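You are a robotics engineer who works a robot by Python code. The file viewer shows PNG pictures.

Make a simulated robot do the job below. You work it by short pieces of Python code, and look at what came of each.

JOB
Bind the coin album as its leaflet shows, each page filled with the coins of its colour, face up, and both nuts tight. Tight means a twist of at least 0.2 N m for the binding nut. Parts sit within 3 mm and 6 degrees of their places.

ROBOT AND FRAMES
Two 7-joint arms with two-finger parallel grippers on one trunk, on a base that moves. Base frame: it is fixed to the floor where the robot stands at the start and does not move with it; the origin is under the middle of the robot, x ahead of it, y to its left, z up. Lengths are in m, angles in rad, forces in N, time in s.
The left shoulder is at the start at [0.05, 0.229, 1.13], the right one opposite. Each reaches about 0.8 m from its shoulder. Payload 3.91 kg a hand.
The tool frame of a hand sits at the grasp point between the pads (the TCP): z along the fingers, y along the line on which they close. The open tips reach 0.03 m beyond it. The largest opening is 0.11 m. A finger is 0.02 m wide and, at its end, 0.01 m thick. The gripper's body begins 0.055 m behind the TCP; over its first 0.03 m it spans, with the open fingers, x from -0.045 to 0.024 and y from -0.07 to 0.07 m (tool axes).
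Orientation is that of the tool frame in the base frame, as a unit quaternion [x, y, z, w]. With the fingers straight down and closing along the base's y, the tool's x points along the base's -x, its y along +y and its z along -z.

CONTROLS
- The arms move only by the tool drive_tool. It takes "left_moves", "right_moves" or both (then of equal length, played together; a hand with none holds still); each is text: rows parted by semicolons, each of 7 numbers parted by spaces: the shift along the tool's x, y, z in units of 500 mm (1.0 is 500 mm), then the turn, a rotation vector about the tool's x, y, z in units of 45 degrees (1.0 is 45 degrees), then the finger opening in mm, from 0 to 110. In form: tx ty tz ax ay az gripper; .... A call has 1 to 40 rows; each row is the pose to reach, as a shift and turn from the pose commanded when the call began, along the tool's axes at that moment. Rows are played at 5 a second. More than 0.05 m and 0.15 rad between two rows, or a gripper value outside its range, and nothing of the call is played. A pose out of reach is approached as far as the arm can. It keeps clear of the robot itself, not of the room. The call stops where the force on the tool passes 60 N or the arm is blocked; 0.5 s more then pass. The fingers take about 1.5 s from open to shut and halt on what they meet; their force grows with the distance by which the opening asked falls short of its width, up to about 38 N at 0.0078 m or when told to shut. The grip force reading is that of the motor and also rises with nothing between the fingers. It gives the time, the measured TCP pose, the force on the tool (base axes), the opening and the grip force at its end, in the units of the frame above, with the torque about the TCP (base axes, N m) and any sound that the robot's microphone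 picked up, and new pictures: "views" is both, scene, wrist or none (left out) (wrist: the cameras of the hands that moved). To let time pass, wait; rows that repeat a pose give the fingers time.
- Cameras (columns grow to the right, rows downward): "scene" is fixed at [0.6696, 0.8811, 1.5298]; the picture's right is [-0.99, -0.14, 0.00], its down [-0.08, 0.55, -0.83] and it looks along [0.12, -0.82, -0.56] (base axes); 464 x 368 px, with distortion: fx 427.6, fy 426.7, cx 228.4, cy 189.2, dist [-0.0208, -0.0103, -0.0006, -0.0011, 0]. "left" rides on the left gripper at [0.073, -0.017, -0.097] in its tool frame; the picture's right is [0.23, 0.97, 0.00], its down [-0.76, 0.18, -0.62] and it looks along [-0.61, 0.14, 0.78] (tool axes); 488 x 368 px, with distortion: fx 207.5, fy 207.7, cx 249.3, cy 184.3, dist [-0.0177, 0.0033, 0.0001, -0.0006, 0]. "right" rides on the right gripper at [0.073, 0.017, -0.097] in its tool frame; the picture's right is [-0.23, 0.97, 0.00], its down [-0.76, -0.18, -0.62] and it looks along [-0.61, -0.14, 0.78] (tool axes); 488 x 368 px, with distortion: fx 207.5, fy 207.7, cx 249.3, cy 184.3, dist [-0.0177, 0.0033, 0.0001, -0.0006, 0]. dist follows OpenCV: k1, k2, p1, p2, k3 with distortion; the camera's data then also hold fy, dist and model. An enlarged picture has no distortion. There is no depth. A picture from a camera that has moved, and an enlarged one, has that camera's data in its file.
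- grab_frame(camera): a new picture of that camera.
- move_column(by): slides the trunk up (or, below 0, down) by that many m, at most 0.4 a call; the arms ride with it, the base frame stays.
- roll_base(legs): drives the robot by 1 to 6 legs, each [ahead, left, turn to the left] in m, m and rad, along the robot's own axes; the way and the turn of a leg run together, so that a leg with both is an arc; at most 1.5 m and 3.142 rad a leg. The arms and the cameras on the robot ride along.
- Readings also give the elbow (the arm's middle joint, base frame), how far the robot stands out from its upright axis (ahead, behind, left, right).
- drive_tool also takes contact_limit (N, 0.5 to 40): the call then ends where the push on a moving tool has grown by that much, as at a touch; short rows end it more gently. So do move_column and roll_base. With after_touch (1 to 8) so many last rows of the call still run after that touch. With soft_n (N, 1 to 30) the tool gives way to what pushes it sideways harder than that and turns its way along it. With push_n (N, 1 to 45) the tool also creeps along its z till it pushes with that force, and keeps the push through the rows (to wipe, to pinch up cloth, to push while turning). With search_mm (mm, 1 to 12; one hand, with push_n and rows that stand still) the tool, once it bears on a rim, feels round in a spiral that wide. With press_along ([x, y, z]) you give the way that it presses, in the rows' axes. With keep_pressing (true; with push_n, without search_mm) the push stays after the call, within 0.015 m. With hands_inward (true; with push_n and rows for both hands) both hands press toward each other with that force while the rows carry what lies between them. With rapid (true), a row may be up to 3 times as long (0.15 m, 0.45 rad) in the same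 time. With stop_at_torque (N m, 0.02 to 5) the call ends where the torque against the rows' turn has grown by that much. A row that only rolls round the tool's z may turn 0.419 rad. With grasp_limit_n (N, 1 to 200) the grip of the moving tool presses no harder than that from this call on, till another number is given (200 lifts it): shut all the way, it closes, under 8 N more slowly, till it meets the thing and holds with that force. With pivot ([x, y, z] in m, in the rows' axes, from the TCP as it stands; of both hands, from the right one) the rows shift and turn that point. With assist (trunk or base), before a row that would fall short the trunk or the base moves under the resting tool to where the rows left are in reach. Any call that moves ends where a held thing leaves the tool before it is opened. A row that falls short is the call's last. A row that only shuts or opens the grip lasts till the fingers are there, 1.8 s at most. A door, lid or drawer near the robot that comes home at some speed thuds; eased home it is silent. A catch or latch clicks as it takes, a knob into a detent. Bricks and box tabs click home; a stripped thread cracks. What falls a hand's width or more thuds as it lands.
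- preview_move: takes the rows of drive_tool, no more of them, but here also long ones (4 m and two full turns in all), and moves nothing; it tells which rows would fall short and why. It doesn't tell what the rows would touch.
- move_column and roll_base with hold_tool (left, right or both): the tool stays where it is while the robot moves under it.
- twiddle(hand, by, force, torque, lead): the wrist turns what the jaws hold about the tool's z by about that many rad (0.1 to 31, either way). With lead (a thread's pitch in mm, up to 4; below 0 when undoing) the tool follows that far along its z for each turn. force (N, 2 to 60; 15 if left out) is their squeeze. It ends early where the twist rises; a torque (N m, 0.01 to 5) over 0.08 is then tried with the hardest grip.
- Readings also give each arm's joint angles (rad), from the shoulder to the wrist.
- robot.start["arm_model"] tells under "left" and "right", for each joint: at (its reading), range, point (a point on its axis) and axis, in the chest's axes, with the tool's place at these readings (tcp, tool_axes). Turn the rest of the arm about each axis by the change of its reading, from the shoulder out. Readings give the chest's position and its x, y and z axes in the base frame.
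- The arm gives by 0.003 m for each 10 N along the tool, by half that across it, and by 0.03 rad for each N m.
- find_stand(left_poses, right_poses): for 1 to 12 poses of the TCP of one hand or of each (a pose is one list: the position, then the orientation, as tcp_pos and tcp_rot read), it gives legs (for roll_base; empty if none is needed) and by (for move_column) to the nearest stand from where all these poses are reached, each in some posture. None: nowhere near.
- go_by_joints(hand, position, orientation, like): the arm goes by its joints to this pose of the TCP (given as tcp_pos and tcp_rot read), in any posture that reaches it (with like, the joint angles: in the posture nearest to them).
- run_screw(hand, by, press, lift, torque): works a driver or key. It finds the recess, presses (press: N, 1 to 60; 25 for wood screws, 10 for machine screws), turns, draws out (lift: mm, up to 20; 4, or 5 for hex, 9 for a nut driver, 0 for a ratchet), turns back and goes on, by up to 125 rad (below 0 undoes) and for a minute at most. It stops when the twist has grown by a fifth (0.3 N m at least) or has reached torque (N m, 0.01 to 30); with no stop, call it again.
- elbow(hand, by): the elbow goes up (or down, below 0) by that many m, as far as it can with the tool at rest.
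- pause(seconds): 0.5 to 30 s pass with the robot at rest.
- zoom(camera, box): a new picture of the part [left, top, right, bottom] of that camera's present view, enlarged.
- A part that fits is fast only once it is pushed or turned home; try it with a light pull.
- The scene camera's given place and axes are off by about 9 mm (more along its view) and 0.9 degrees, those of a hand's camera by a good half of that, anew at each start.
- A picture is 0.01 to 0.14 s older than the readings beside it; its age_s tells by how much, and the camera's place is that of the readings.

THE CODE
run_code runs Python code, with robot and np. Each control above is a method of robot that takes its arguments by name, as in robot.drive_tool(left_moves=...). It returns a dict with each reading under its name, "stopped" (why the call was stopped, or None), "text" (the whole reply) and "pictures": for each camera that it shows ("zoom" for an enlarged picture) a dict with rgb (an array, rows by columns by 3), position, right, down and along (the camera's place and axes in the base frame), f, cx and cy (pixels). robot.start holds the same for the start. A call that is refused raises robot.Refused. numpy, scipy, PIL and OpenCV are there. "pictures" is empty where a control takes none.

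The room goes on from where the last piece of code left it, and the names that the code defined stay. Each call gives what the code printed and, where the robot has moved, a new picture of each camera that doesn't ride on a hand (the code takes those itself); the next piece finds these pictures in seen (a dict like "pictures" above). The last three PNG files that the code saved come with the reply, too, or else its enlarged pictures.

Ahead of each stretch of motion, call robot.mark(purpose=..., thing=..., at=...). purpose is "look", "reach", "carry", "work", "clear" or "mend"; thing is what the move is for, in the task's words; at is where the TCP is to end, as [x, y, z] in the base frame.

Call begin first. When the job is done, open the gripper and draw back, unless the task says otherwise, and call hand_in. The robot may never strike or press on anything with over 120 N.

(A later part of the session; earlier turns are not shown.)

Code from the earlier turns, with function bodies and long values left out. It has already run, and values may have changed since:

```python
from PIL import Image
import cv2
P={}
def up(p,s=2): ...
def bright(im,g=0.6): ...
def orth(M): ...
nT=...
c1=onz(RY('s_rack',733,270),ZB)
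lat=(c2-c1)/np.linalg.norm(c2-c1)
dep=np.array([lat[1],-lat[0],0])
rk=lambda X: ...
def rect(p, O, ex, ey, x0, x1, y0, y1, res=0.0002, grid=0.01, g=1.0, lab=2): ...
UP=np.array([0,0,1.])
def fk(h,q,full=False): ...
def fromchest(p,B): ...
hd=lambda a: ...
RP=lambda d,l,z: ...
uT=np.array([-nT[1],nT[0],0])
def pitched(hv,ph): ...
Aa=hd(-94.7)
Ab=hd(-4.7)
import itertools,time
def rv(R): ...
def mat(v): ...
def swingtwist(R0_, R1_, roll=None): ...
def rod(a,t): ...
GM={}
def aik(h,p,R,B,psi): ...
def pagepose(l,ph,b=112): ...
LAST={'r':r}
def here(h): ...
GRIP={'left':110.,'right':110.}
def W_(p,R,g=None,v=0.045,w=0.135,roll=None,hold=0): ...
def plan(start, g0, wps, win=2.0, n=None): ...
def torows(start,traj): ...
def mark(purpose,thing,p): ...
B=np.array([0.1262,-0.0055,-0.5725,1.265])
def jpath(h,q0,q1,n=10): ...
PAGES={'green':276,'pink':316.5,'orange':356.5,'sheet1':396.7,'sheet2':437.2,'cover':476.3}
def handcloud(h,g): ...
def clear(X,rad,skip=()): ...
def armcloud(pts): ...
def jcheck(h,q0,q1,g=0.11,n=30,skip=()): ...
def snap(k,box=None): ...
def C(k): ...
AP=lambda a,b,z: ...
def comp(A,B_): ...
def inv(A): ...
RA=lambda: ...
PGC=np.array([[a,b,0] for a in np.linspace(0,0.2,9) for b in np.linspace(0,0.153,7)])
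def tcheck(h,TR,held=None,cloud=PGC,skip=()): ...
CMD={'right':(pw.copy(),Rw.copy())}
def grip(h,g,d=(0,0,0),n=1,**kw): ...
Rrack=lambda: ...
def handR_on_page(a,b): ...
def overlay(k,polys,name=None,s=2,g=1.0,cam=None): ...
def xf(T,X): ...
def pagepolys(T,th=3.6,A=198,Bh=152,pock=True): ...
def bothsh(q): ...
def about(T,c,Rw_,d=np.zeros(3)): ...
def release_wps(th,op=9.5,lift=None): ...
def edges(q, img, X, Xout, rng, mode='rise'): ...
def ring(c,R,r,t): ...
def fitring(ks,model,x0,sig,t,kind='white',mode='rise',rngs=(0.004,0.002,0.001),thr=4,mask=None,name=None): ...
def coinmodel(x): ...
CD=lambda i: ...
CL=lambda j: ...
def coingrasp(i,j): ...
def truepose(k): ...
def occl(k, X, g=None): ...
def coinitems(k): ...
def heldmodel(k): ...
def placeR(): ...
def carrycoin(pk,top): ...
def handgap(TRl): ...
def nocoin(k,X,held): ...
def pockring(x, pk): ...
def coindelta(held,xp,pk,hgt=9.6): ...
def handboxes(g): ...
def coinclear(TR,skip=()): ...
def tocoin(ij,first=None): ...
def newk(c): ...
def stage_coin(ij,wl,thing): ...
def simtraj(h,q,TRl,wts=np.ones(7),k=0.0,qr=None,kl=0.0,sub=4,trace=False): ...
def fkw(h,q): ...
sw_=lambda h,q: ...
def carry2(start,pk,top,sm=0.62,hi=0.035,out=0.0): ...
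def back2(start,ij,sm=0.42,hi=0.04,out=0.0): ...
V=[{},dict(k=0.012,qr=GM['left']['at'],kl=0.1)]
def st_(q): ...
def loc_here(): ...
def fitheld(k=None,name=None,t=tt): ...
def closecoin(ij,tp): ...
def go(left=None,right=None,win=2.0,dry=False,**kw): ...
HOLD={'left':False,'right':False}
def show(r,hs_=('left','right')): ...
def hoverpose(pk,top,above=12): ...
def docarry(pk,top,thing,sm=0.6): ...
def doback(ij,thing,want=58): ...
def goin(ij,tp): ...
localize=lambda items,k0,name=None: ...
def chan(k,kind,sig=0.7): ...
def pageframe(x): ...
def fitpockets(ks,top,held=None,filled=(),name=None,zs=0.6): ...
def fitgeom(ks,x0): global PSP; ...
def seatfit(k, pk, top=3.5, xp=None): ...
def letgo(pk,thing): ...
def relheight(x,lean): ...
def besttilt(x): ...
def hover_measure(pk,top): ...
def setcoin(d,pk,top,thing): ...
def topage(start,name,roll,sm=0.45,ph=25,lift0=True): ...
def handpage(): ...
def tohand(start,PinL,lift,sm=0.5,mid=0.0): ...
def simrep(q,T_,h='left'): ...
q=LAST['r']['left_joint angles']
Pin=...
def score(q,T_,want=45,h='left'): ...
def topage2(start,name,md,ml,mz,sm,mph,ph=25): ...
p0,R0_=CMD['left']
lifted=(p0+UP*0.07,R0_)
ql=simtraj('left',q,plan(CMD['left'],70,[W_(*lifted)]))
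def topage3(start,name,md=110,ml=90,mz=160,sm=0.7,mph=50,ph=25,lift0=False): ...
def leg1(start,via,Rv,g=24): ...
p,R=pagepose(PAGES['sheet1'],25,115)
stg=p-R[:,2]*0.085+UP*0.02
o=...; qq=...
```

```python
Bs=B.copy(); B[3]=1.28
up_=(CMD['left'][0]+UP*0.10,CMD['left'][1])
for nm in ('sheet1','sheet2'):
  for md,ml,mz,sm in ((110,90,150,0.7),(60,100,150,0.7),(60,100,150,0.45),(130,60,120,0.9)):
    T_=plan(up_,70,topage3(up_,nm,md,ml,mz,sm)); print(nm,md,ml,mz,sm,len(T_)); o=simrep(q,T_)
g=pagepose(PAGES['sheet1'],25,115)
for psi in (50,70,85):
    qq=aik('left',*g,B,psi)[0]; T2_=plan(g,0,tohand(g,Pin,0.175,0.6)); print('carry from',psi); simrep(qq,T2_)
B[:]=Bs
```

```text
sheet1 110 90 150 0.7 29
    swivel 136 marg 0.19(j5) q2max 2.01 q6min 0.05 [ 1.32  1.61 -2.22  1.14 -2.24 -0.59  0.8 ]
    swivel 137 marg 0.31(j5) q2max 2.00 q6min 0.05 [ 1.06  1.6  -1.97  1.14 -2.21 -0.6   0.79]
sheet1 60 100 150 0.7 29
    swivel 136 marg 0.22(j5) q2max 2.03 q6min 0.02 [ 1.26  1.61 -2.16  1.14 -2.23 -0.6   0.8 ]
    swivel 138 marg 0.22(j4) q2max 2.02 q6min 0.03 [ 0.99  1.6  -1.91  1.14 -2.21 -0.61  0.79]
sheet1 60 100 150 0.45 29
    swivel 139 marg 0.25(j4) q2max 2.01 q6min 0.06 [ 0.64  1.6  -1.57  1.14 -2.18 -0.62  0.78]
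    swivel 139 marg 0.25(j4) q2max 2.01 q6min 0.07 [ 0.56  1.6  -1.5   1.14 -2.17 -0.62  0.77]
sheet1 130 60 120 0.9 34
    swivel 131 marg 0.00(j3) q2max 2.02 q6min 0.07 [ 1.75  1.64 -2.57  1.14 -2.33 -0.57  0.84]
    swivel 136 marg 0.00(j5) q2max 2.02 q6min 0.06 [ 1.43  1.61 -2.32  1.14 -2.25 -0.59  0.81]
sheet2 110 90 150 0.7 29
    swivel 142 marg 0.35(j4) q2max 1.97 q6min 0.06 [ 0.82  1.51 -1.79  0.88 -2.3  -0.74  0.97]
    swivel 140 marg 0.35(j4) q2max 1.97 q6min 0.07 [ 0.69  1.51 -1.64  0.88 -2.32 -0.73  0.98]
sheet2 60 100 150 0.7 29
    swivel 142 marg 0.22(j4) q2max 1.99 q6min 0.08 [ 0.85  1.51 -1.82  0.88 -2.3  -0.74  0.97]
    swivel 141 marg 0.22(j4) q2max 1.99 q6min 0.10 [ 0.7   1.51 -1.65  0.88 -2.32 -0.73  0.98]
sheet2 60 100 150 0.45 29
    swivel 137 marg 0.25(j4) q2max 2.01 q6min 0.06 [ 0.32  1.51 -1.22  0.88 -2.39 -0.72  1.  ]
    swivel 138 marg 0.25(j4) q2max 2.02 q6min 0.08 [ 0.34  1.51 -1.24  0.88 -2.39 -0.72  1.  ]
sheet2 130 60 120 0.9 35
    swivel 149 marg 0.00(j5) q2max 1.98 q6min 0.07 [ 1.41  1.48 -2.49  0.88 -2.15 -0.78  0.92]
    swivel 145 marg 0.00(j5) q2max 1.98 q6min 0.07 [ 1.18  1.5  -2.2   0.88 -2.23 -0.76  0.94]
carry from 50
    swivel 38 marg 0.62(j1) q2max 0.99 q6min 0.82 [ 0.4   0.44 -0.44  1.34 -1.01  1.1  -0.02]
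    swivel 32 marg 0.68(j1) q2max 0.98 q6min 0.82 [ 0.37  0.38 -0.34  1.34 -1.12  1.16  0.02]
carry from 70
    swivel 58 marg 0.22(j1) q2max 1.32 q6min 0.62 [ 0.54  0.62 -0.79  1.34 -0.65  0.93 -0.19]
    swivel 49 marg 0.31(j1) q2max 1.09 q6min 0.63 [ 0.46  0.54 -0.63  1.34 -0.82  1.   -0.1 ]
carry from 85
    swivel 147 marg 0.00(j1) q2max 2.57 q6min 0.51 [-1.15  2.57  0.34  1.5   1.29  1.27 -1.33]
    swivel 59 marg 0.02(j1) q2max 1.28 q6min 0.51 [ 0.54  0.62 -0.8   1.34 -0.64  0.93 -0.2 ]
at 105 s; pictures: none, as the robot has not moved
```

```python
def topage4(start,name,x,ph=25,lift0=True):
    p0,R0_=start; p,R=pagepose(PAGES[name],ph,115); pre=p-R[:,2]*0.062
    (n1,u1,z1,h1,t1,r1),(n2,u2,z2,h2,t2,r2)=x[:6],x[6:]
    e=pre-dep*0.015-lat*0.045+UP*0.015
    R1=pitched(hd(h1),t1)@mat([0,0,np.radians(r1)]); R2=pitched(hd(h2),t2)@mat([0,0,np.radians(r2)])
    w=[W_(p0+UP*0.02,R0_,v=0.02),W_(p0+UP*0.055,R0_)] if lift0 else []
    return w+[W_(nT*n1+uT*u1+UP*z1,R1,50,w=0.145),W_(nT*n2+uT*u2+UP*z2,R2,30,w=0.145),W_(e,pitched(dep,ph+3),24,w=0.145),W_(pre,R,24),W_(p,R,24,v=0.02)]
print(uT@CMD['left'][0],nT@CMD['left'][0],uT@p,nT@p)
rs=np.random.RandomState(1); res=[]; t0=time.time()
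lo=np.array([0.56,-0.02,0.96,-90,35,60, 0.56,0.25,0.97,-70,20,-20]); hi=np.array([0.72,0.15,1.08,10,85,150, 0.70,0.42,1.10,10,65,60])
for i in range(260):
    x=rs.uniform(lo,hi); T_=plan(CMD['left'],70,topage4(CMD['left'],'sheet1',x))
    if len(T_)>34: continue
    Q=simtraj('left',q,T_,sub=1,trace=True,**V[1]); rg=GM['left']['rg']; m=np.minimum(Q-rg[:,0],rg[:,1]-Q).min()
    res.append((abs(sw_('left',Q[-1])-45)+300*max(0,0.15-m)+200*max(0,Q[:,1].max()-1.25)+len(T_),x,len(T_),st_(Q[-1]),m))
res.sort(key=lambda t:t[0]); print(len(res),time.time()-t0)
for r_ in res[:8]: print(round(r_[0]),r_[1].round(2),r_[2:])
```

```text
-0.10019542014834129 0.5706677882162177 0.6234909491282004 0.6659332652132698
96 18.81605362892151
258 [  0.7    0.05   0.97  -0.3   45.17 134.36   0.68   0.33   1.05 -27.82  48.12  48.4 ] (32, '94F', np.float64(0.26298033073402416))
259 [  0.66   0.     1.05 -28.    65.76 123.11   0.7    0.35   1.08 -36.5   49.45  54.02] (31, '95F', np.float64(0.2580712723220928))
259 [  0.61   0.03   1.03 -71.47  57.11  76.68   0.69   0.33   1.1  -18.4   41.79  57.42] (32, '93F', np.float64(0.33175322719925227))
259 [  0.62   0.12   0.96 -54.16  66.91  72.87   0.68   0.36   0.98 -53.35  53.55  12.27] (32, '100F', np.float64(0.3599572289329489))
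259 [  0.64   0.08   1.05 -79.98  61.85  92.94   0.64   0.41   1.02 -38.56  55.58  31.61] (32, '95F', np.float64(0.38198594958061594))
260 [  0.68   0.12   1.01 -45.21  75.86 124.58   0.69   0.42   0.99 -51.77  52.22  39.79] (31, '101F', np.float64(0.3666914731007296))
260 [  0.66   0.13   0.99 -56.05  59.73  88.35   0.64   0.37   1.   -31.17  64.68   5.93] (34, '93F', np.float64(0.3763752517450982))
260 [  0.68   0.11   0.99  -6.98  47.   116.85   0.66   0.38   1.02  -9.21  60.63  26.99] (34, '94F', np.float64(0.270511731344693))
at 105 s; pictures: none, as the robot has not moved
```

```python
XP=np.array([0.66,0.06,1.0,-50,60,105,0.67,0.36,1.02,-36,42,30])
def armrep(Q):
    b=(9,)
    for i,x in enumerate(Q):
        pts=fromchest(fk('left',x,True)[2],B); c=clear(armcloud(pts),0.05)+(i,)
        if c[0]<b[0]: b=c
    return b
for psi in (54,59,63):
    q0_=aik('left',*lifted,B,psi)[0]; T_=plan(lifted,70,topage4(lifted,'sheet1',XP,lift0=False)); print(psi,fromchest(fk('left',q0_,True)[2],B)[3].round(3),len(T_)); o=simrep(q0_,T_)
    print('  arm',armrep(simtraj('left',q0_,T_,sub=2,trace=True)))
    T2_=plan(g,0,tohand(g,Pin,0.175,0.7)); print('  carry'); simrep(o[0],T2_); print('  arm',[armrep(simtraj('left',x,T2_,sub=2,trace=True,**v)) for x in o for v in V])
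tcheck('left',T_,skip=('sheet1',)); print(coinclear(T_))
```

```text
54 [0.531 0.024 1.034] 30
    swivel 6 marg 0.10(j6) q2max 0.69 q6min 1.37 [ 0.19  0.66  1.11  1.34 -2.07  1.37 -0.95]
    swivel 17 marg 0.11(j6) q2max 1.01 q6min 1.26 [ 0.05  0.72  1.04  1.34 -1.93  1.26 -0.9 ]
  arm (0.077, 'table', 9)
  carry
    swivel -12 marg 0.10(j6) q2max 0.93 q6min 1.37 [ 0.42 -0.11  0.28  1.59 -1.76  1.67  0.4 ]
    swivel -3 marg 0.10(j6) q2max 0.92 q6min 1.38 [ 0.4  -0.    0.16  1.59 -1.65  1.56  0.41]
  arm [(0.03, 'table', 25), (0.026, 'table', 25), (0.026, (0, 0), 25), (0.026, 'table', 25)]
59 [0.541 0.027 1.05 ] 30
    swivel 18 marg 0.15(j6) q2max 0.88 q6min 1.24 [ 0.03  0.73  1.03  1.34 -1.91  1.24 -0.89]
    swivel 26 marg 0.16(j6) q2max 1.25 q6min 1.09 [-0.06  0.77  0.99  1.34 -1.82  1.16 -0.87]
  arm (0.098, 'table', 9)
  carry
    swivel 8 marg 0.36(j6) q2max 1.00 q6min 1.25 [ 0.39  0.15  0.01  1.59 -1.5   1.4   0.41]
    swivel 5 marg 0.27(j6) q2max 0.98 q6min 1.25 [ 0.39  0.12  0.04  1.59 -1.53  1.43  0.41]
  arm [(0.025, (0, 0), 25), (0.026, (0, 0), 25), (0.023, (0, 0), 25), (0.024, (0, 0), 25)]
63 [0.549 0.028 1.063] 30
    swivel 30 marg 0.18(j6) q2max 1.10 q6min 1.12 [-0.12  0.8   0.97  1.34 -1.76  1.12 -0.86]
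    swivel 143 marg 0.19(j6) q2max 2.20 q6min 0.02 [ 0.16  1.88 -1.1   1.34 -2.13 -0.6   0.88]
  arm (0.116, (0, 0), 2)
  carry
    swivel 26 marg 0.56(j6) q2max 1.06 q6min 1.12 [ 0.41  0.37 -0.21  1.59 -1.27  1.18  0.37]
    swivel 16 marg 0.42(j6) q2max 1.04 q6min 1.13 [ 0.39  0.25 -0.09  1.59 -1.4   1.3   0.4 ]
  arm [(0.022, (0, 0), 25), (0.024, (0, 0), 25), (0.055, (0, 0), 22), (0.061, (0, 0), 22)]
left hand (0.004, 'pink', 22) wrist (0.08, 'orange', 29)
(np.float64(0.0522), (1, 0), 'box', 0, 'row', 14.5)
at 105 s; pictures: none, as the robot has not moved
```

```python
mark('clear','green coin',lifted[0]); r=go(left=[W_(lifted[0],lifted[1],50,v=0.03)])
p,R=pagepose(PAGES['sheet1'],25,115); mark('reach','first sheet',p)
r=robot.elbow(hand='left',by=-0.068); show(r,['left']); print(r['left_elbow'])
q=r['left_joint angles']
for XP in (np.array([0.66,0.06,1.0,-50,60,105,0.63,0.36,1.04,-36,40,30]),np.array([0.66,0.06,1.0,-50,60,105,0.61,0.38,1.04,-36,36,25]),np.array([0.66,0.06,1.01,-50,60,105,0.64,0.36,1.08,-36,40,30])):
    wl=topage4(CMD['left'],'sheet1',XP,lift0=False); T_=plan(CMD['left'],50,wl); o=simrep(q,T_); tcheck('left',T_[:-5],skip=()); print(coinclear(T_),handgap(T_))
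k=newk('l'); snap(k+'b',[40,0,488,240]); up(P[k+'b']).save('a.png')
```

```text
t 106.7 stopped None chest z 1.178
  left [0.5066, -0.2745, 0.9724] F [0.1, -0.1, 0.1] T [0.0, 0.0, 0.02] w 0.0512 gf 0.0 q [1.349, 0.199, -1.433, 1.735, -2.185, 1.688, -1.604] swivel 77
  left rows 5, miss mm [-2.3  2.6  0.7] deg [-0.25  0.06 -0.18]
t 108.0 stopped None chest z 1.1793
  left [0.5071, -0.2745, 0.9722] F [0.1, 0.6, -0.1] T [-0.03, 0.0, 0.0] w 0.0512 gf 0.0 q [1.1, 0.133, -1.168, 1.731, -2.436, 1.878, -1.785] swivel 57
[0.542, 0.0264, 1.046]
    swivel 14 marg 0.14(j6) q2max 0.85 q6min 1.29 [ 0.09  0.7   1.06  1.34 -1.97  1.29 -0.91]
    swivel 21 marg 0.15(j6) q2max 1.22 q6min 1.21 [ 0.    0.74  1.02  1.34 -1.88  1.21 -0.88]
left hand (0.019, 'pink', 21) wrist (0.128, 'pink', 20)
(np.float64(0.0563), (0, 0), 'box', 0, 'row', 14.0) 91
    swivel 16 marg 0.14(j6) q2max 0.86 q6min 1.27 [ 0.06  0.72  1.05  1.34 -1.94  1.27 -0.9 ]
    swivel 22 marg 0.15(j6) q2max 1.25 q6min 1.18 [-0.01  0.75  1.01  1.34 -1.87  1.2  -0.88]
left hand (0.02, 'pink', 22) wrist (0.135, 'pink', 21)
(np.float64(0.0541), (0, 0), 'box', 0, 'row', 14.5) 90
    swivel 7 marg 0.14(j6) q2max 0.83 q6min 1.36 [ 0.17  0.67  1.1   1.34 -2.06  1.36 -0.95]
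    swivel 14 marg 0.15(j6) q2max 1.19 q6min 1.28 [ 0.08  0.71  1.06  1.34 -1.96  1.28 -0.91]
left hand (0.015, 'pink', 22) wrist (0.133, 'pink', 21)
(np.float64(0.0857), (0, 0), 'box', 0, 'row', 14.0) 91
at 108 s; pictures: scene, a.png
```

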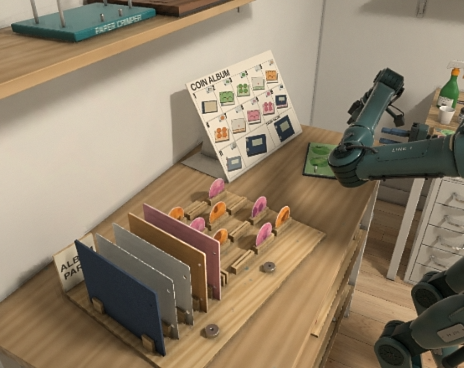

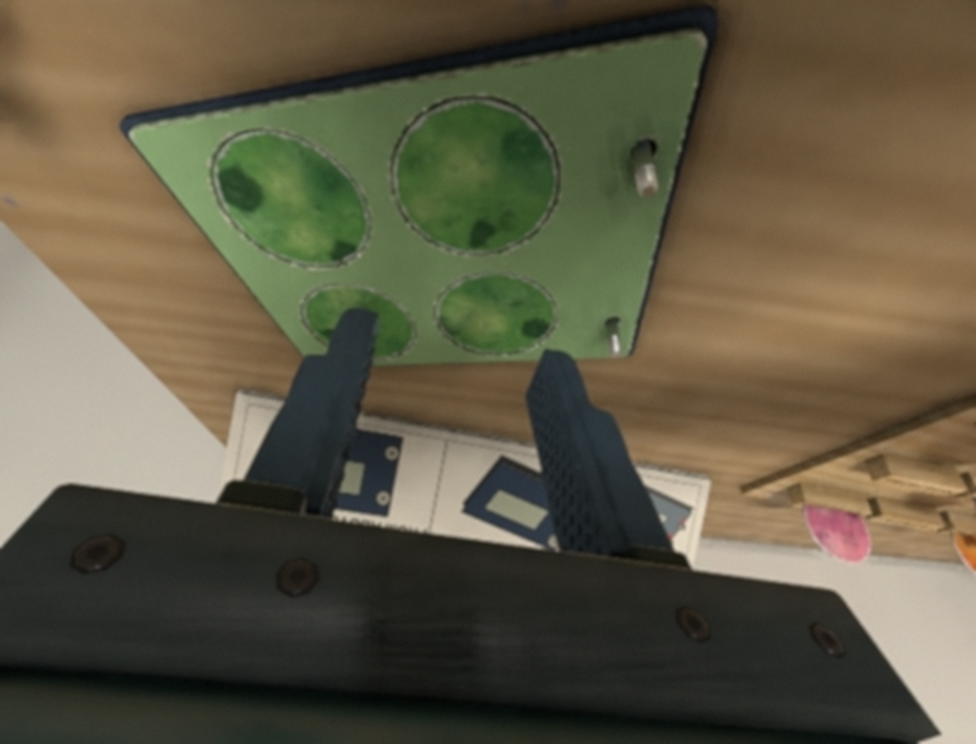

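```python
XP=np.array([0.66,0.06,1.0,-50,60,105,0.61,0.38,1.04,-36,36,25])
wl=topage4(CMD['left'],'sheet1',XP,lift0=False)[:-1]; go(left=wl,dry=True)
r=go(left=wl); print(r['left_elbow'])
def spineview(name,d=0.0715):
    k=newk('l'); snap(k+'a',[150,10,350,230]); l=PAGES[name]/1000
    im=rect(C(k+'a'),c1+dep*d,-lat,UP,-l-0.05,-l+0.05,0.06,0.165,0.00015,0.005,0.8); Image.fromarray(im).save('a.png'); up(P[k+'a']).save('b.png')
    print('hand',rk(truepose(k+'a')[0]).round(1),'cmd',rk(CMD['left'][0]).round(1)); return k+'a'
k=spineview('sheet1')
```

```text
26 rows; every row is in reach
t 113.6 stopped None chest z 1.1792
  left [0.7766, 0.4049, 1.0077] F [-0.4, -0.1, 0.1] T [0.02, 0.0, -0.01] w 0.0264 gf 0.0 q [0.471, 2.018, -1.414, 1.482, -2.194, -0.649, 0.885] swivel 144
  left rows 26, miss mm [-2.2 -0.9 -2.2] deg [-0.22  0.11 -0.15]
[0.406, 0.4305, 1.2842]
hand [ 14.2 398.2 139. ] cmd [ 15.8 400.  141.2]
at 114 s; pictures: scene, a.png, b.png
```

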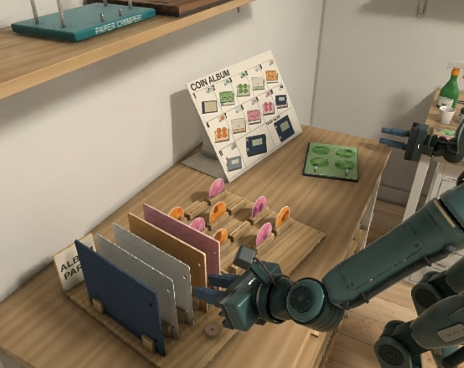

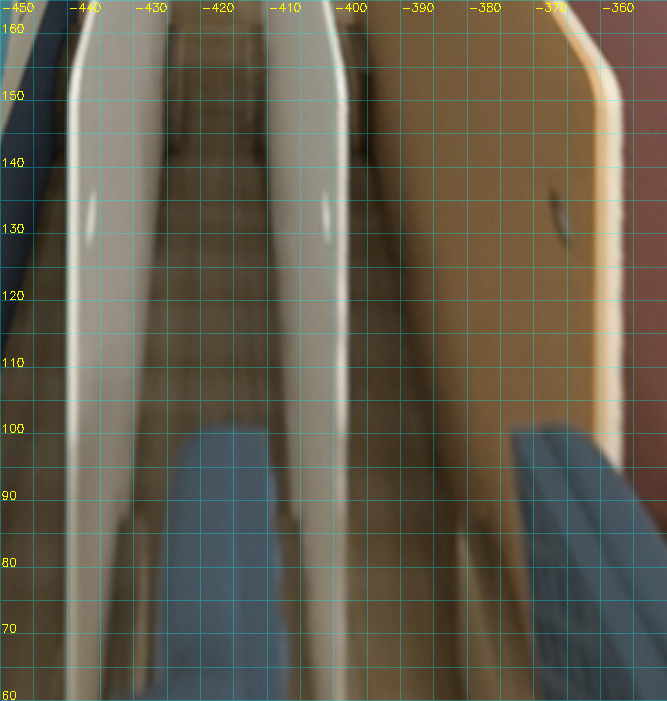

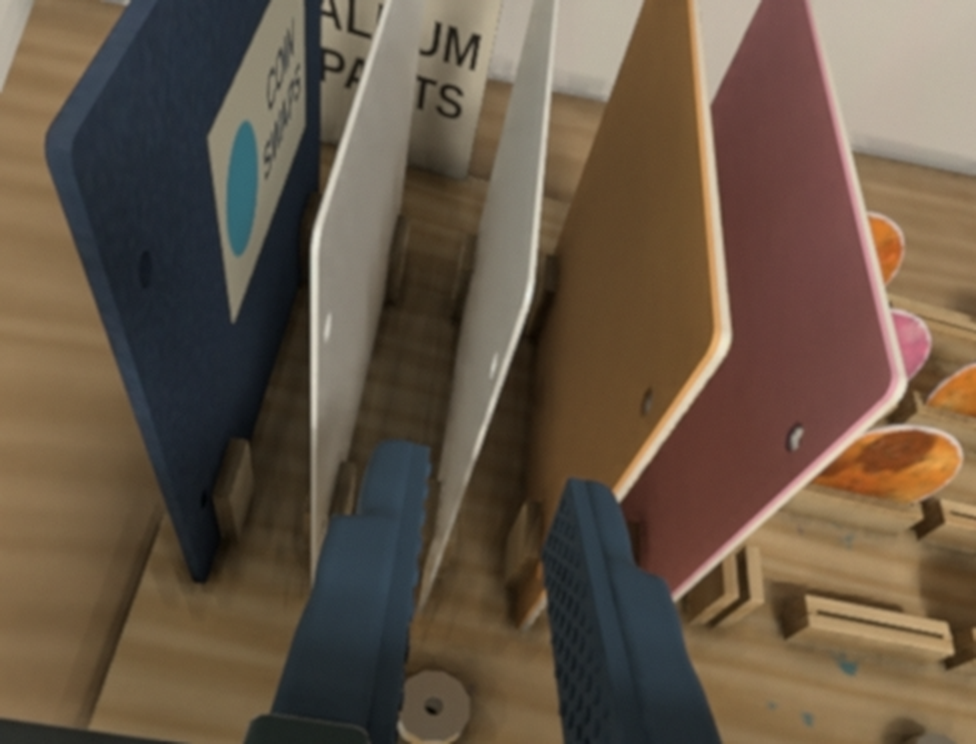

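```python
def hpage(da,db,hz,yaw,pit=0): 
    T=(AP(0,0,hz),RA()); return about(T,AP(20,0,hz),rod(UP,np.radians(yaw))@rod(Aa,np.radians(pit)),(Aa*da+Ab*db)/1000)
def mflip(T):
    best=(-1,0,None); rg=GM['left']['rg']
    for psi in range(110,166,5):
        s=aik('left',*T,B,psi)
        if not s: continue
        q=bothsh(s[1]); m=np.minimum(q-rg[:,0],rg[:,1]-q)[:4].min()
        if m>best[0]: best=(m,psi,q)
    return best
def mright(T):
    best=(-1,0,None); rg=GM['right']['rg']
    for psi in range(75,116,5):
        s=aik('right',*T,B,psi)
        if not s: continue
        q=s[1]; m=np.minimum(q-rg[:,0],rg[:,1]-q).min()
        if m>best[0]: best=(m,psi,q)
    return best
PH=10
g=pagepose(PAGES['sheet1'],PH,112); Pin=comp(inv(g),(RP(71.5,PAGES['sheet1'],0.5),Rrack()))
rows=[]
for da,db,hz,yaw in itertools.product((0,-30,-60),(0,-20,20),(150,180,210),(8,16,24)):
    T=hpage(da,db,hz,yaw); ml=mflip(comp(T,inv(Pin))); m1=mright(comp(T,handR_on_page(20,-13))); m2=mright(comp(T,handR_on_page(13,-45)))
    rows.append((round(min(ml[0],m1[0],m2[0]),3),da,db,hz,yaw,round(ml[0],2),ml[1],round(m1[0],2),round(m2[0],2),m2[1]))
rows.sort(reverse=True)
for r_ in rows[:10]: print(np.array(r_))
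print([np.array(r_) for r_ in rows if r_[1]==-30 and r_[3]<=180][:5])
```

```text
[  0.16 -60.    20.   180.    16.     0.17 140.     0.26   0.16 100.  ]
[  0.142 -60.     20.    180.     24.      0.21  140.      0.25    0.14  100.   ]
[  0.134 -60.     20.    210.      8.      0.2   135.      0.24    0.13  100.   ]
[  0.129 -60.     20.    180.      8.      0.13  145.      0.23    0.13  100.   ]
[  0.127 -30.     20.    180.     24.      0.15  140.      0.23    0.13  100.   ]
[  0.116 -30.     20.    180.     16.      0.12  140.      0.24    0.13  100.   ]
[  0.115 -30.     20.    210.      8.      0.14  135.      0.22    0.11  100.   ]
[  0.113 -60.     20.    150.     24.      0.11  150.      0.3     0.2   100.   ]
[  0.111 -60.      0.    150.     24.      0.11  150.      0.24    0.15   95.   ]
[  0.11 -60.    20.   210.    16.     0.27 135.     0.22   0.11 100.  ]
[array([  0.127, -30.   ,  20.   , 180.   ,  24.   ,   0.15 , 140.   ,   0.23 ,   0.13 , 100.   ]), array([  0.116, -30.   ,  20.   , 180.   ,  16.   ,   0.12 , 140.   ,   0.24 ,   0.13 , 100.   ]), array([  0.086, -30.   ,   0.   , 180.   ,   8.   ,   0.09 , 140.   ,   0.2  ,   0.11 ,  95.   ]), array([  0.073, -30.   ,   0.   , 180.   ,  16.   ,   0.13 , 140.   ,   0.17 ,   0.07 ,  95.   ]), array([  0.069, -30.   ,  20.   , 180.   ,   8.   ,   0.07 , 140.   ,   0.26 ,   0.16 , 100.   ])]
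at 114 s; pictures: none, as the robot has not moved
```

```python
handpage=lambda: hpage(-55,20,180,16)
p,R=pagepose(400.6,PH,114); p=p+dep*0.001
r=go(left=[W_(p,R,24,v=0.02,w=0.09)])
def spineview(name,d=0.0715):
    k=newk('l'); snap(k+'a',[170,60,330,230]); l=PAGES[name]/1000; hp=rk(truepose(k+'a')[0])
    im=rect(C(k+'a'),c1+dep*d,-lat,UP,-l-0.03,-l+0.03,0.085,0.165,0.0001,0.005,0.8); c=int((l+0.03-hp[1]/1000)/0.0001); cv2.line(im,(c,0),(c,im.shape[0]),(255,0,0),1)
    Image.fromarray(im).save('a.png'); up(P[k+'a']).save('b.png')
    print('hand',hp.round(1),'cmd',rk(CMD['left'][0]).round(1)); return k+'a'
k=spineview('sheet1')
```

```text
t 115.1 stopped None chest z 1.1792
  left [0.8293, 0.3801, 0.9805] F [-0.4, 0.4, 0.5] T [-0.01, 0.01, -0.01] w 0.0237 gf 0.1 q [0.627, 1.761, -1.504, 1.29, -1.969, -0.775, 0.627] swivel 137
  left rows 6, miss mm [ 0.1  2.2 -0.8] deg [-0.08 -0.1  -0.05]
hand [ 72.  402.6 113.2] cmd [ 73.  400.6 114. ]
at 115 s; pictures: scene, a.png, b.png
```

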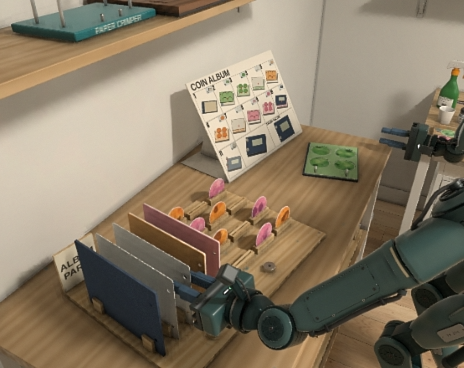

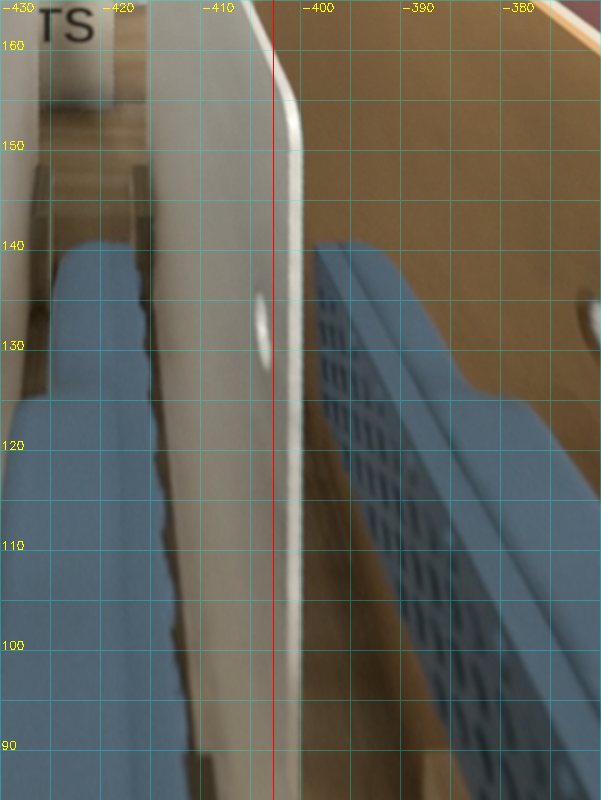

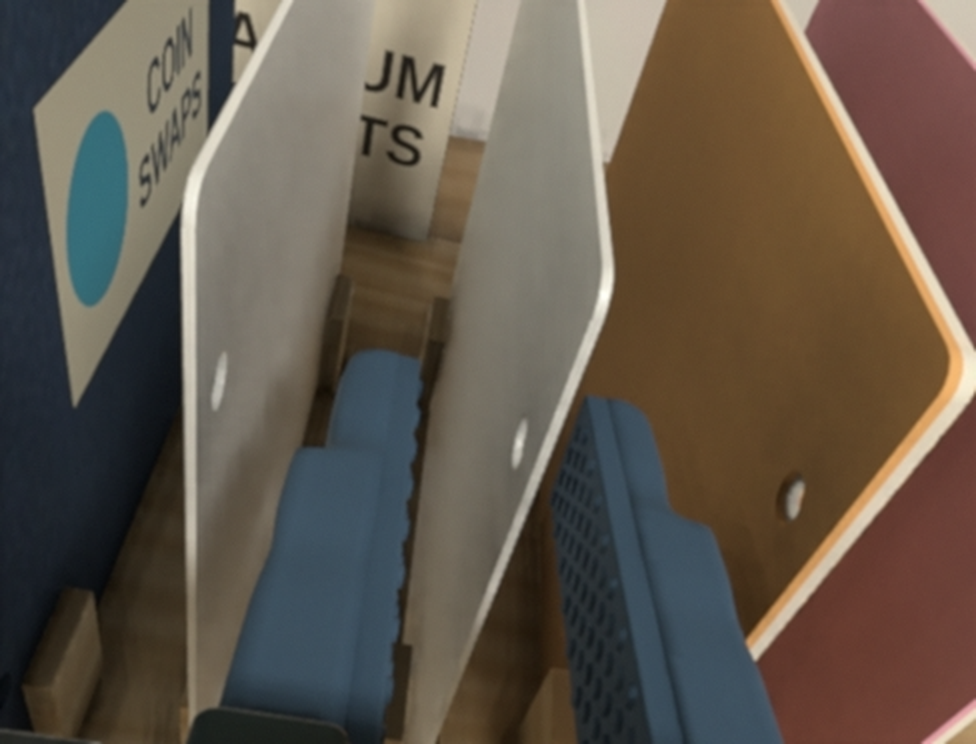

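```python
def closepage(name,dl,d=71.5):
    p0,R0_=CMD['left']; q_=p0+lat*dl/1000
    rows=[(q_,R0_,GRIP['left'])]*(1 if abs(dl)>1.2 else 0)+[(q_,R0_,0)]*3
    r=robot.drive_tool(left_moves=torows((p0,R0_),rows),grasp_limit_n=200); GRIP['left']=2; HOLD['left']=True; CMD['left']=(q_,R0_); show(r,['left'])
    m=here('left')[0]; hp=(m+q_)/2; print(rk(m).round(1))
    del PAGES[name]
    return comp(inv((hp,R0_)),(RP(d,rk(hp)[1],0.3),Rrack()))
PinL=closepage('sheet1',-2.0); print(inv(PinL)[0]*1000)
def handplan(PinL,lift,sm=0.6,bo=-46):
    wl=tohand(CMD['left'],PinL,lift,sm); pre=comp(handpage(),handR_on_page(11,bo))
    p0=CMD['right'][0]; m=p0+(pre[0]-p0)*0.5+nT*0.012
    wr=[W_(m,orth(CMD['right'][1]+pre[1]),26),W_(*pre,26)]
    TR=go(left=wl,right=wr,dry=True); tcheck('left',TR['left'],PinL); tcheck('right',TR['right'])
    simrep(LAST['r']['left_joint angles'],TR['left']); simrep(LAST['r']['right_joint angles'],TR['right'],'right')
    print('page-right',[round(float(np.min(np.linalg.norm(xf(comp(a[:2],PinL),PGC)[:,None]-(b[0]+handcloud('right',0.026)@b[1].T)[None],axis=2)))*1000) for a,b in zip(TR['left'],TR['right'])][-8:])
    return wl,wr
wl,wr=handplan(PinL,0.178)
```

```text
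t 116.4 stopped None chest z 1.1792
  left [0.8288, 0.379, 0.9829] F [0.5, 0.1, -0.5] T [0.05, 0.02, -0.03] w 0.0006 gf 37.5 q [0.628, 1.766, -1.503, 1.302, -1.963, -0.768, 0.618] swivel 137
[ 71.8 400.2 114.9]
[  0.9069 114.136   -0.    ]
23 rows; every row is in reach
left hand (0.02, 'orange', 0) wrist (0.08, (0, 0), 22)
  held [(5, 'board'), (18, 'board'), (37, 'orange'), (37, 'orange'), (37, 'orange'), (29, 'orange'), (13, 'orange'), (12, 'pink'), (42, 'pink'), (83, 'pink'), (112, (0, 1)), (113, (0, 1)), (117, (0, 0)), (121, (0, 0)), (126, (0, 0)), (137, (0, 0)), (143, 'leaflet'), (136, 'leaflet'), (129, 'leaflet'), (123, 'leaflet'), (122, 'leaflet'), (125, 'leaflet'), (127, 'leaflet')]
right hand (0.034, 'table', 0) wrist (0.098, 'table', 0)
    swivel 86 marg 0.00(j5) q2max 2.16 q6min 0.22 [ 0.78  1.2  -1.12  2.02 -2.86 -0.24  2.48]
    swivel 88 marg 0.00(j5) q2max 2.16 q6min 0.22 [ 0.84  1.21 -1.18  2.02 -2.76 -0.25  2.39]
    swivel 86 marg 0.00(j7) q2max 1.01 q6min 1.33 [ 1.3   0.37 -1.95  2.36 -0.52 -1.55 -3.  ]
    swivel 87 marg 0.00(j7) q2max 1.02 q6min 1.32 [ 1.31  0.36 -1.95  2.36 -0.52 -1.56 -3.  ]
page-right [243, 191, 143, 100, 63, 36, 25, 22]
at 116 s; pictures: scene
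```

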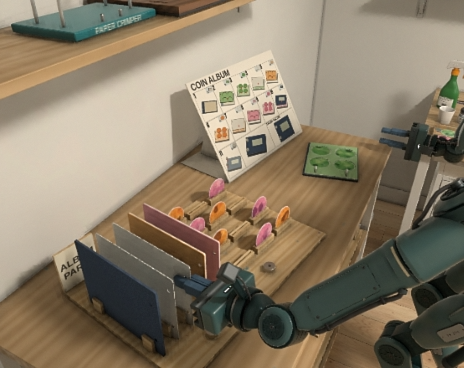

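```python
wl,wr=handplan(PinL,0.198)
mark('carry','first sheet',wl[-1]['p'])
r=go(left=wl,right=wr)
def lookhand(th):
    k=newk('r'); snap(k+'a',[200,0,340,230]); pg=comp(here('left'),PinL)
    overlay(k+'a',pagepolys(pg,th,200,155,pock=False),'a.png',g=0.75); bright(up(P[k+'a']),0.75).save('b.png')
    print('right tcp in page',(comp(inv(pg),here('right'))[0]*1000).round(1),'page vs plan',((pg[0]-handpage()[0])*1000).round(1),np.degrees(rv(pg[1]@handpage()[1].T)).round(1)); return pg,k+'a'
pg,k=lookhand(1.2)
```

```text
24 rows; every row is in reach
left hand (0.02, 'orange', 0) wrist (0.08, (0, 0), 23)
  held [(5, 'board'), (17, 'board'), (37, 'orange'), (37, 'orange'), (37, 'orange'), (37, 'orange'), (32, 'orange'), (34, 'orange'), (32, 'pink'), (64, 'pink'), (103, 'pink'), (127, (0, 1)), (129, (0, 1)), (132, (0, 0)), (135, (0, 0)), (139, (0, 0)), (149, (0, 0)), (145, 'leaflet'), (137, 'leaflet'), (130, 'leaflet'), (124, 'leaflet'), (122, 'leaflet'), (125, 'leaflet'), (127, 'leaflet')]
right hand (0.034, 'table', 0) wrist (0.098, 'table', 0)
    swivel 86 marg 0.00(j5) q2max 2.20 q6min 0.22 [ 0.78  1.2  -1.12  2.02 -2.86 -0.24  2.48]
    swivel 88 marg 0.00(j5) q2max 2.19 q6min 0.22 [ 0.84  1.21 -1.18  2.02 -2.76 -0.25  2.39]
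    swivel 86 marg 0.00(j7) q2max 1.02 q6min 1.33 [ 1.3   0.37 -1.95  2.36 -0.52 -1.55 -3.  ]
    swivel 87 marg 0.00(j7) q2max 1.02 q6min 1.32 [ 1.31  0.36 -1.95  2.36 -0.52 -1.56 -3.  ]
page-right [234, 184, 138, 97, 61, 35, 25, 22]
t 122.1 stopped None chest z 1.1788
  left [0.6096, -0.1297, 1.0446] F [-0.4, 0.4, -0.2] T [0.02, -0.01, -0.02] w 0.0006 gf 38.5 q [0.848, 1.22, -1.194, 2.039, -2.724, -0.237, 2.356] swivel 88
  right [0.4585, -0.1712, 1.0424] F [0.0, -1.0, -0.5] T [0.05, 0.0, -0.01] w 0.0259 gf 0.1 q [1.457, 0.288, -2.066, 2.36, -0.442, -1.639, -2.864] swivel 97
  left rows 24, miss mm [-1.   2.2 -0.1] deg [ 0.08 -0.16  0.16]
  right rows 24, miss mm [ 1.3 -0.2  1. ] deg [-0.15  0.24 -0.27]
right tcp in page [ 13.3 -44.3   1.6] page vs plan [-0.9  1.9 -0.5] [ 0.1 -0.2  0.2]
at 122 s; pictures: scene, a.png, b.png
```

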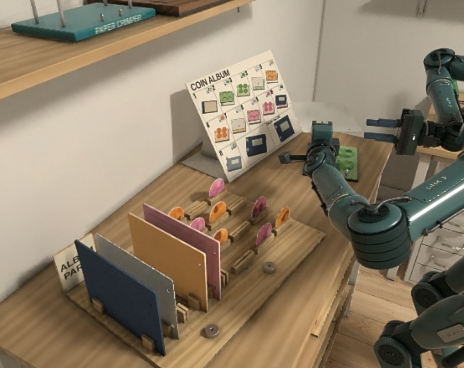

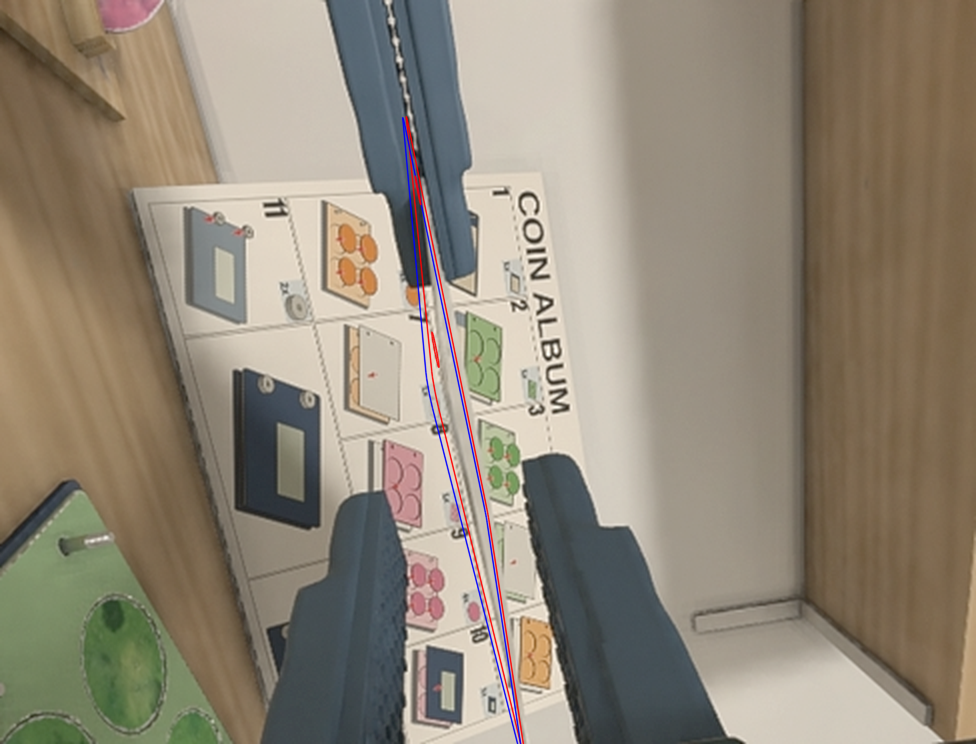

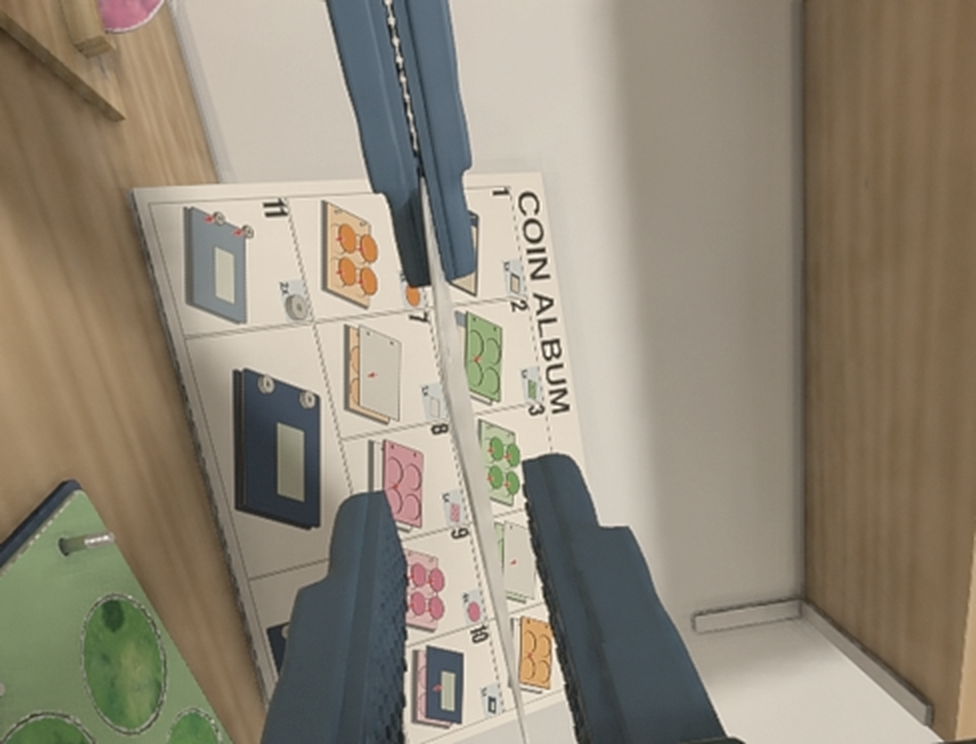

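```python
GA,GB=19,-11.5
def pagetarget(h_under,tilt=0,th=3.6,da=0,db=0,hole=(11.5,32.5)):
    R=RA()@rod([1,0,0],-np.radians(tilt))
    return AP(11.5+da,30.5+db,h_under)-R@np.array([hole[0]/1000,hole[1]/1000,-th/2000]),R
def takeover(pg,thing,dz=0.0,ga=None,gb=None):
    ga=GA if ga is None else ga; gb=GB if gb is None else gb
    tg=handpage(); pgm=((pg[0]+tg[0])/2,tg[1]); now=comp(inv(pgm),((here('right')[0]+CMD['right'][0])/2,CMD['right'][1]))[0]*1000
    d=tg[1]@np.array([ga-now[0],gb-now[1],dz])/1000; p0,R0_=CMD['right']
    mark('reach',thing,p0+d); r=go(right=[W_(p0+d,R0_,22,v=0.014)],win=1.5)
    k=newk('r'); snap(k+'a',[205,60,335,230]); bright(up(P[k+'a']),0.75).save('b.png')
    pp,RR=truepose(k+'a'); overlay(k+'a',[(pp+np.array([[0.01,0,0.029],[0.01,0,0.011],[-0.01,0,0.011],[-0.01,0,0.029],[0.01,0,0.029]])@RR.T,(255,0,0))],'a.png',g=0.75)
    return inv(handR_on_page(ga,gb))
PinR=takeover(pg,'first sheet')
```

```text
t 123.3 stopped None chest z 1.1814
  right [0.493, -0.1721, 1.0445] F [-0.3, 0.6, -0.3] T [0.0, -0.01, 0.01] w 0.0228 gf 0.0 q [1.491, 0.258, -2.049, 2.244, -0.391, -1.548, -2.813] swivel 99
  right rows 4, miss mm [1.3 0.  0.7] deg [-0.19  0.35 -0.29]
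at 123 s; pictures: scene, b.png, a.png
```

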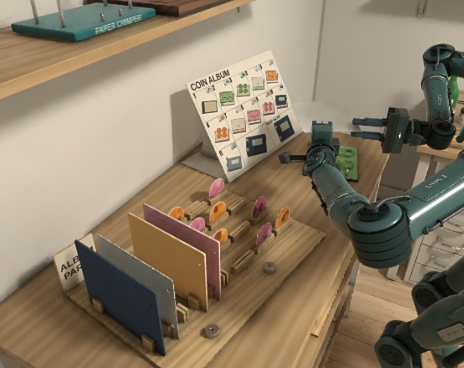

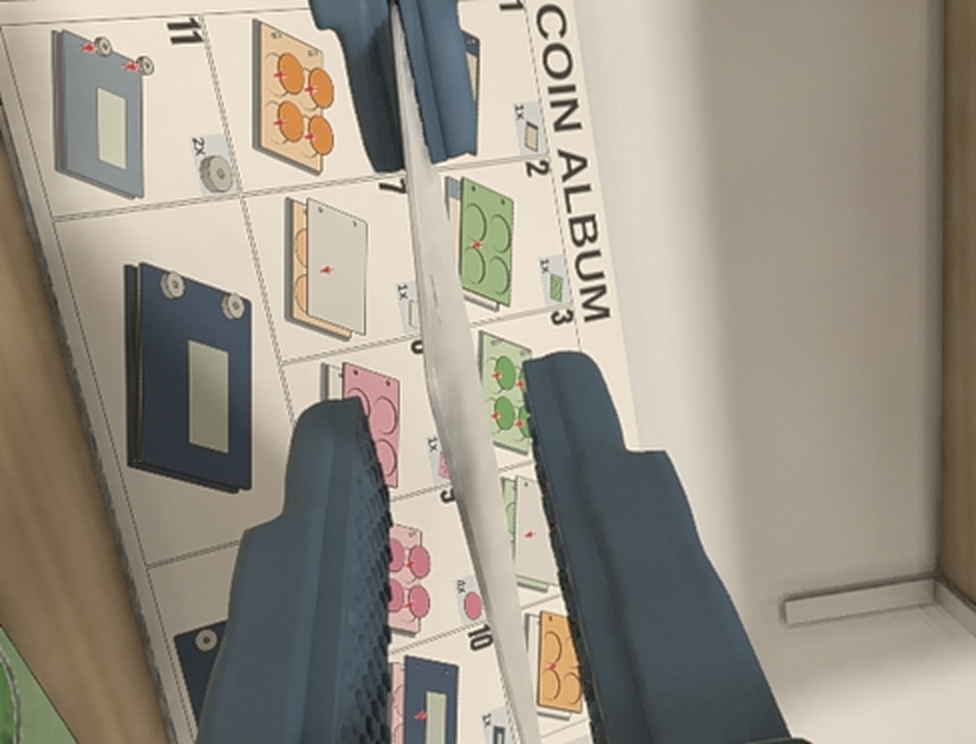

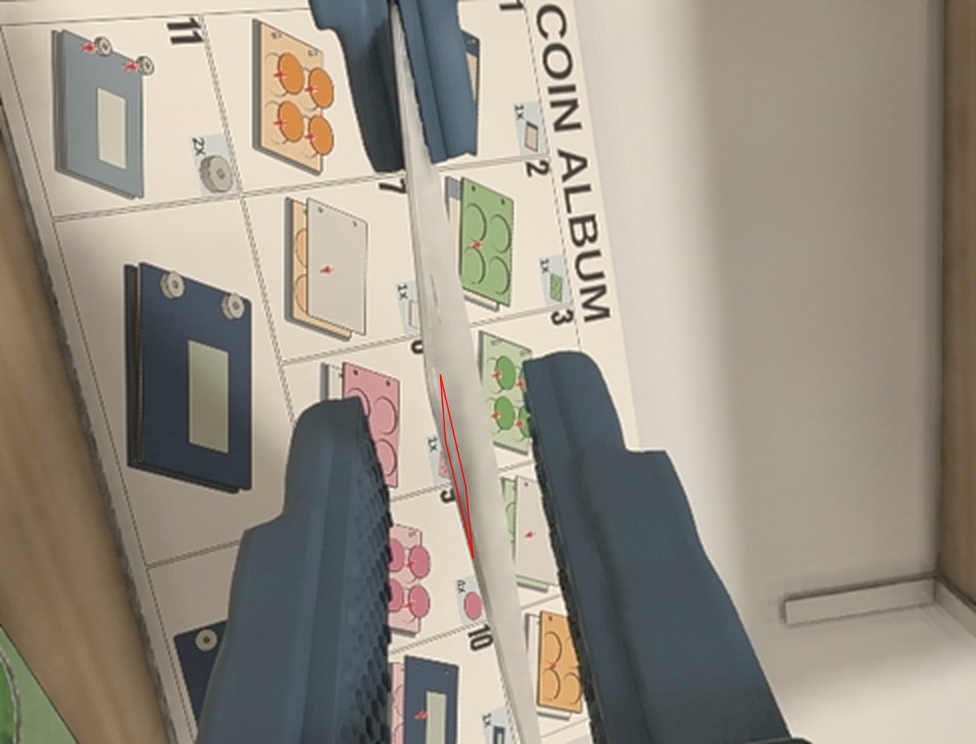

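```python
r=grip('right',0,n=3); HOLD['right']=True; GRIP['right']=1.0
print(r['text'])
k=newk('r'); snap(k+'a',[200,0,340,230]); bright(up(P[k+'a']),0.75).save('b.png')
print(PinL, GA,GB)
```

```text
t 124.4 stopped None chest z 1.1814
  right [0.493, -0.172, 1.0449] F [0.4, -0.6, 1.1] T [0.06, -0.11, -0.01] w 0.0 gf 37.8 q [1.491, 0.258, -2.049, 2.244, -0.396, -1.552, -2.812] swivel 99
t: 124.4
left_tcp_pos: [0.6098, -0.1296, 1.0442]
left_tcp_rot: [0.707, 0.008, 0.009, 0.707]
left_wrist_force: [0.2, 0.4, -1.7]
left_mean force: [-0.19, -0.23, -0.82]
left_wrist_torque: [-0.02, 0.05, -0.02]
left_gripper_width: 0.0006
left_grip_force: 37.8
left_joint angles: [0.833, 1.215, -1.189, 2.032, -2.723, -0.244, 2.344]
left_elbow: [0.5268, 0.3446, 1.1058]
right_tcp_pos: [0.493, -0.172, 1.0449]
right_tcp_rot: [0.513, 0.487, 0.487, 0.513]
right_wrist_force: [0.4, -0.6, 1.1]
right_mean force: [0.36, 0.07, 0.46]
right_wrist_torque: [0.06, -0.11, -0.01]
right_gripper_width: 0.0
right_grip_force: 37.8
right_joint angles: [1.491, 0.258, -2.049, 2.244, -0.396, -1.552, -2.812]
right_elbow: [0.2654, -0.4401, 1.1509]
right joints allow a turn about the tool's z of: [4.538, -1.047]
trunk travel left (down, up): [-0.4, 0.103]
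robot x, y, heading: [0.1284, -0.0058, -0.571]
stands out: [0.498, 0.295, 0.58, 0.361]
chest position: [0.1262, -0.0045, 1.1814]
chest axes: [[0.8403, -0.5422, 0.0], [0.5422, 0.8403, 0.0], [0.0, 0.0, 1.0]]
(array([-0.1126,  0.    ,  0.0189]), array([[ 0.1736,  0.9848, -0.    ],
       [-0.    ,  0.    ,  1.    ],
       [ 0.9848, -0.1736,  0.    ]])) 19 -11.5
at 124 s; pictures: scene, b.png
```

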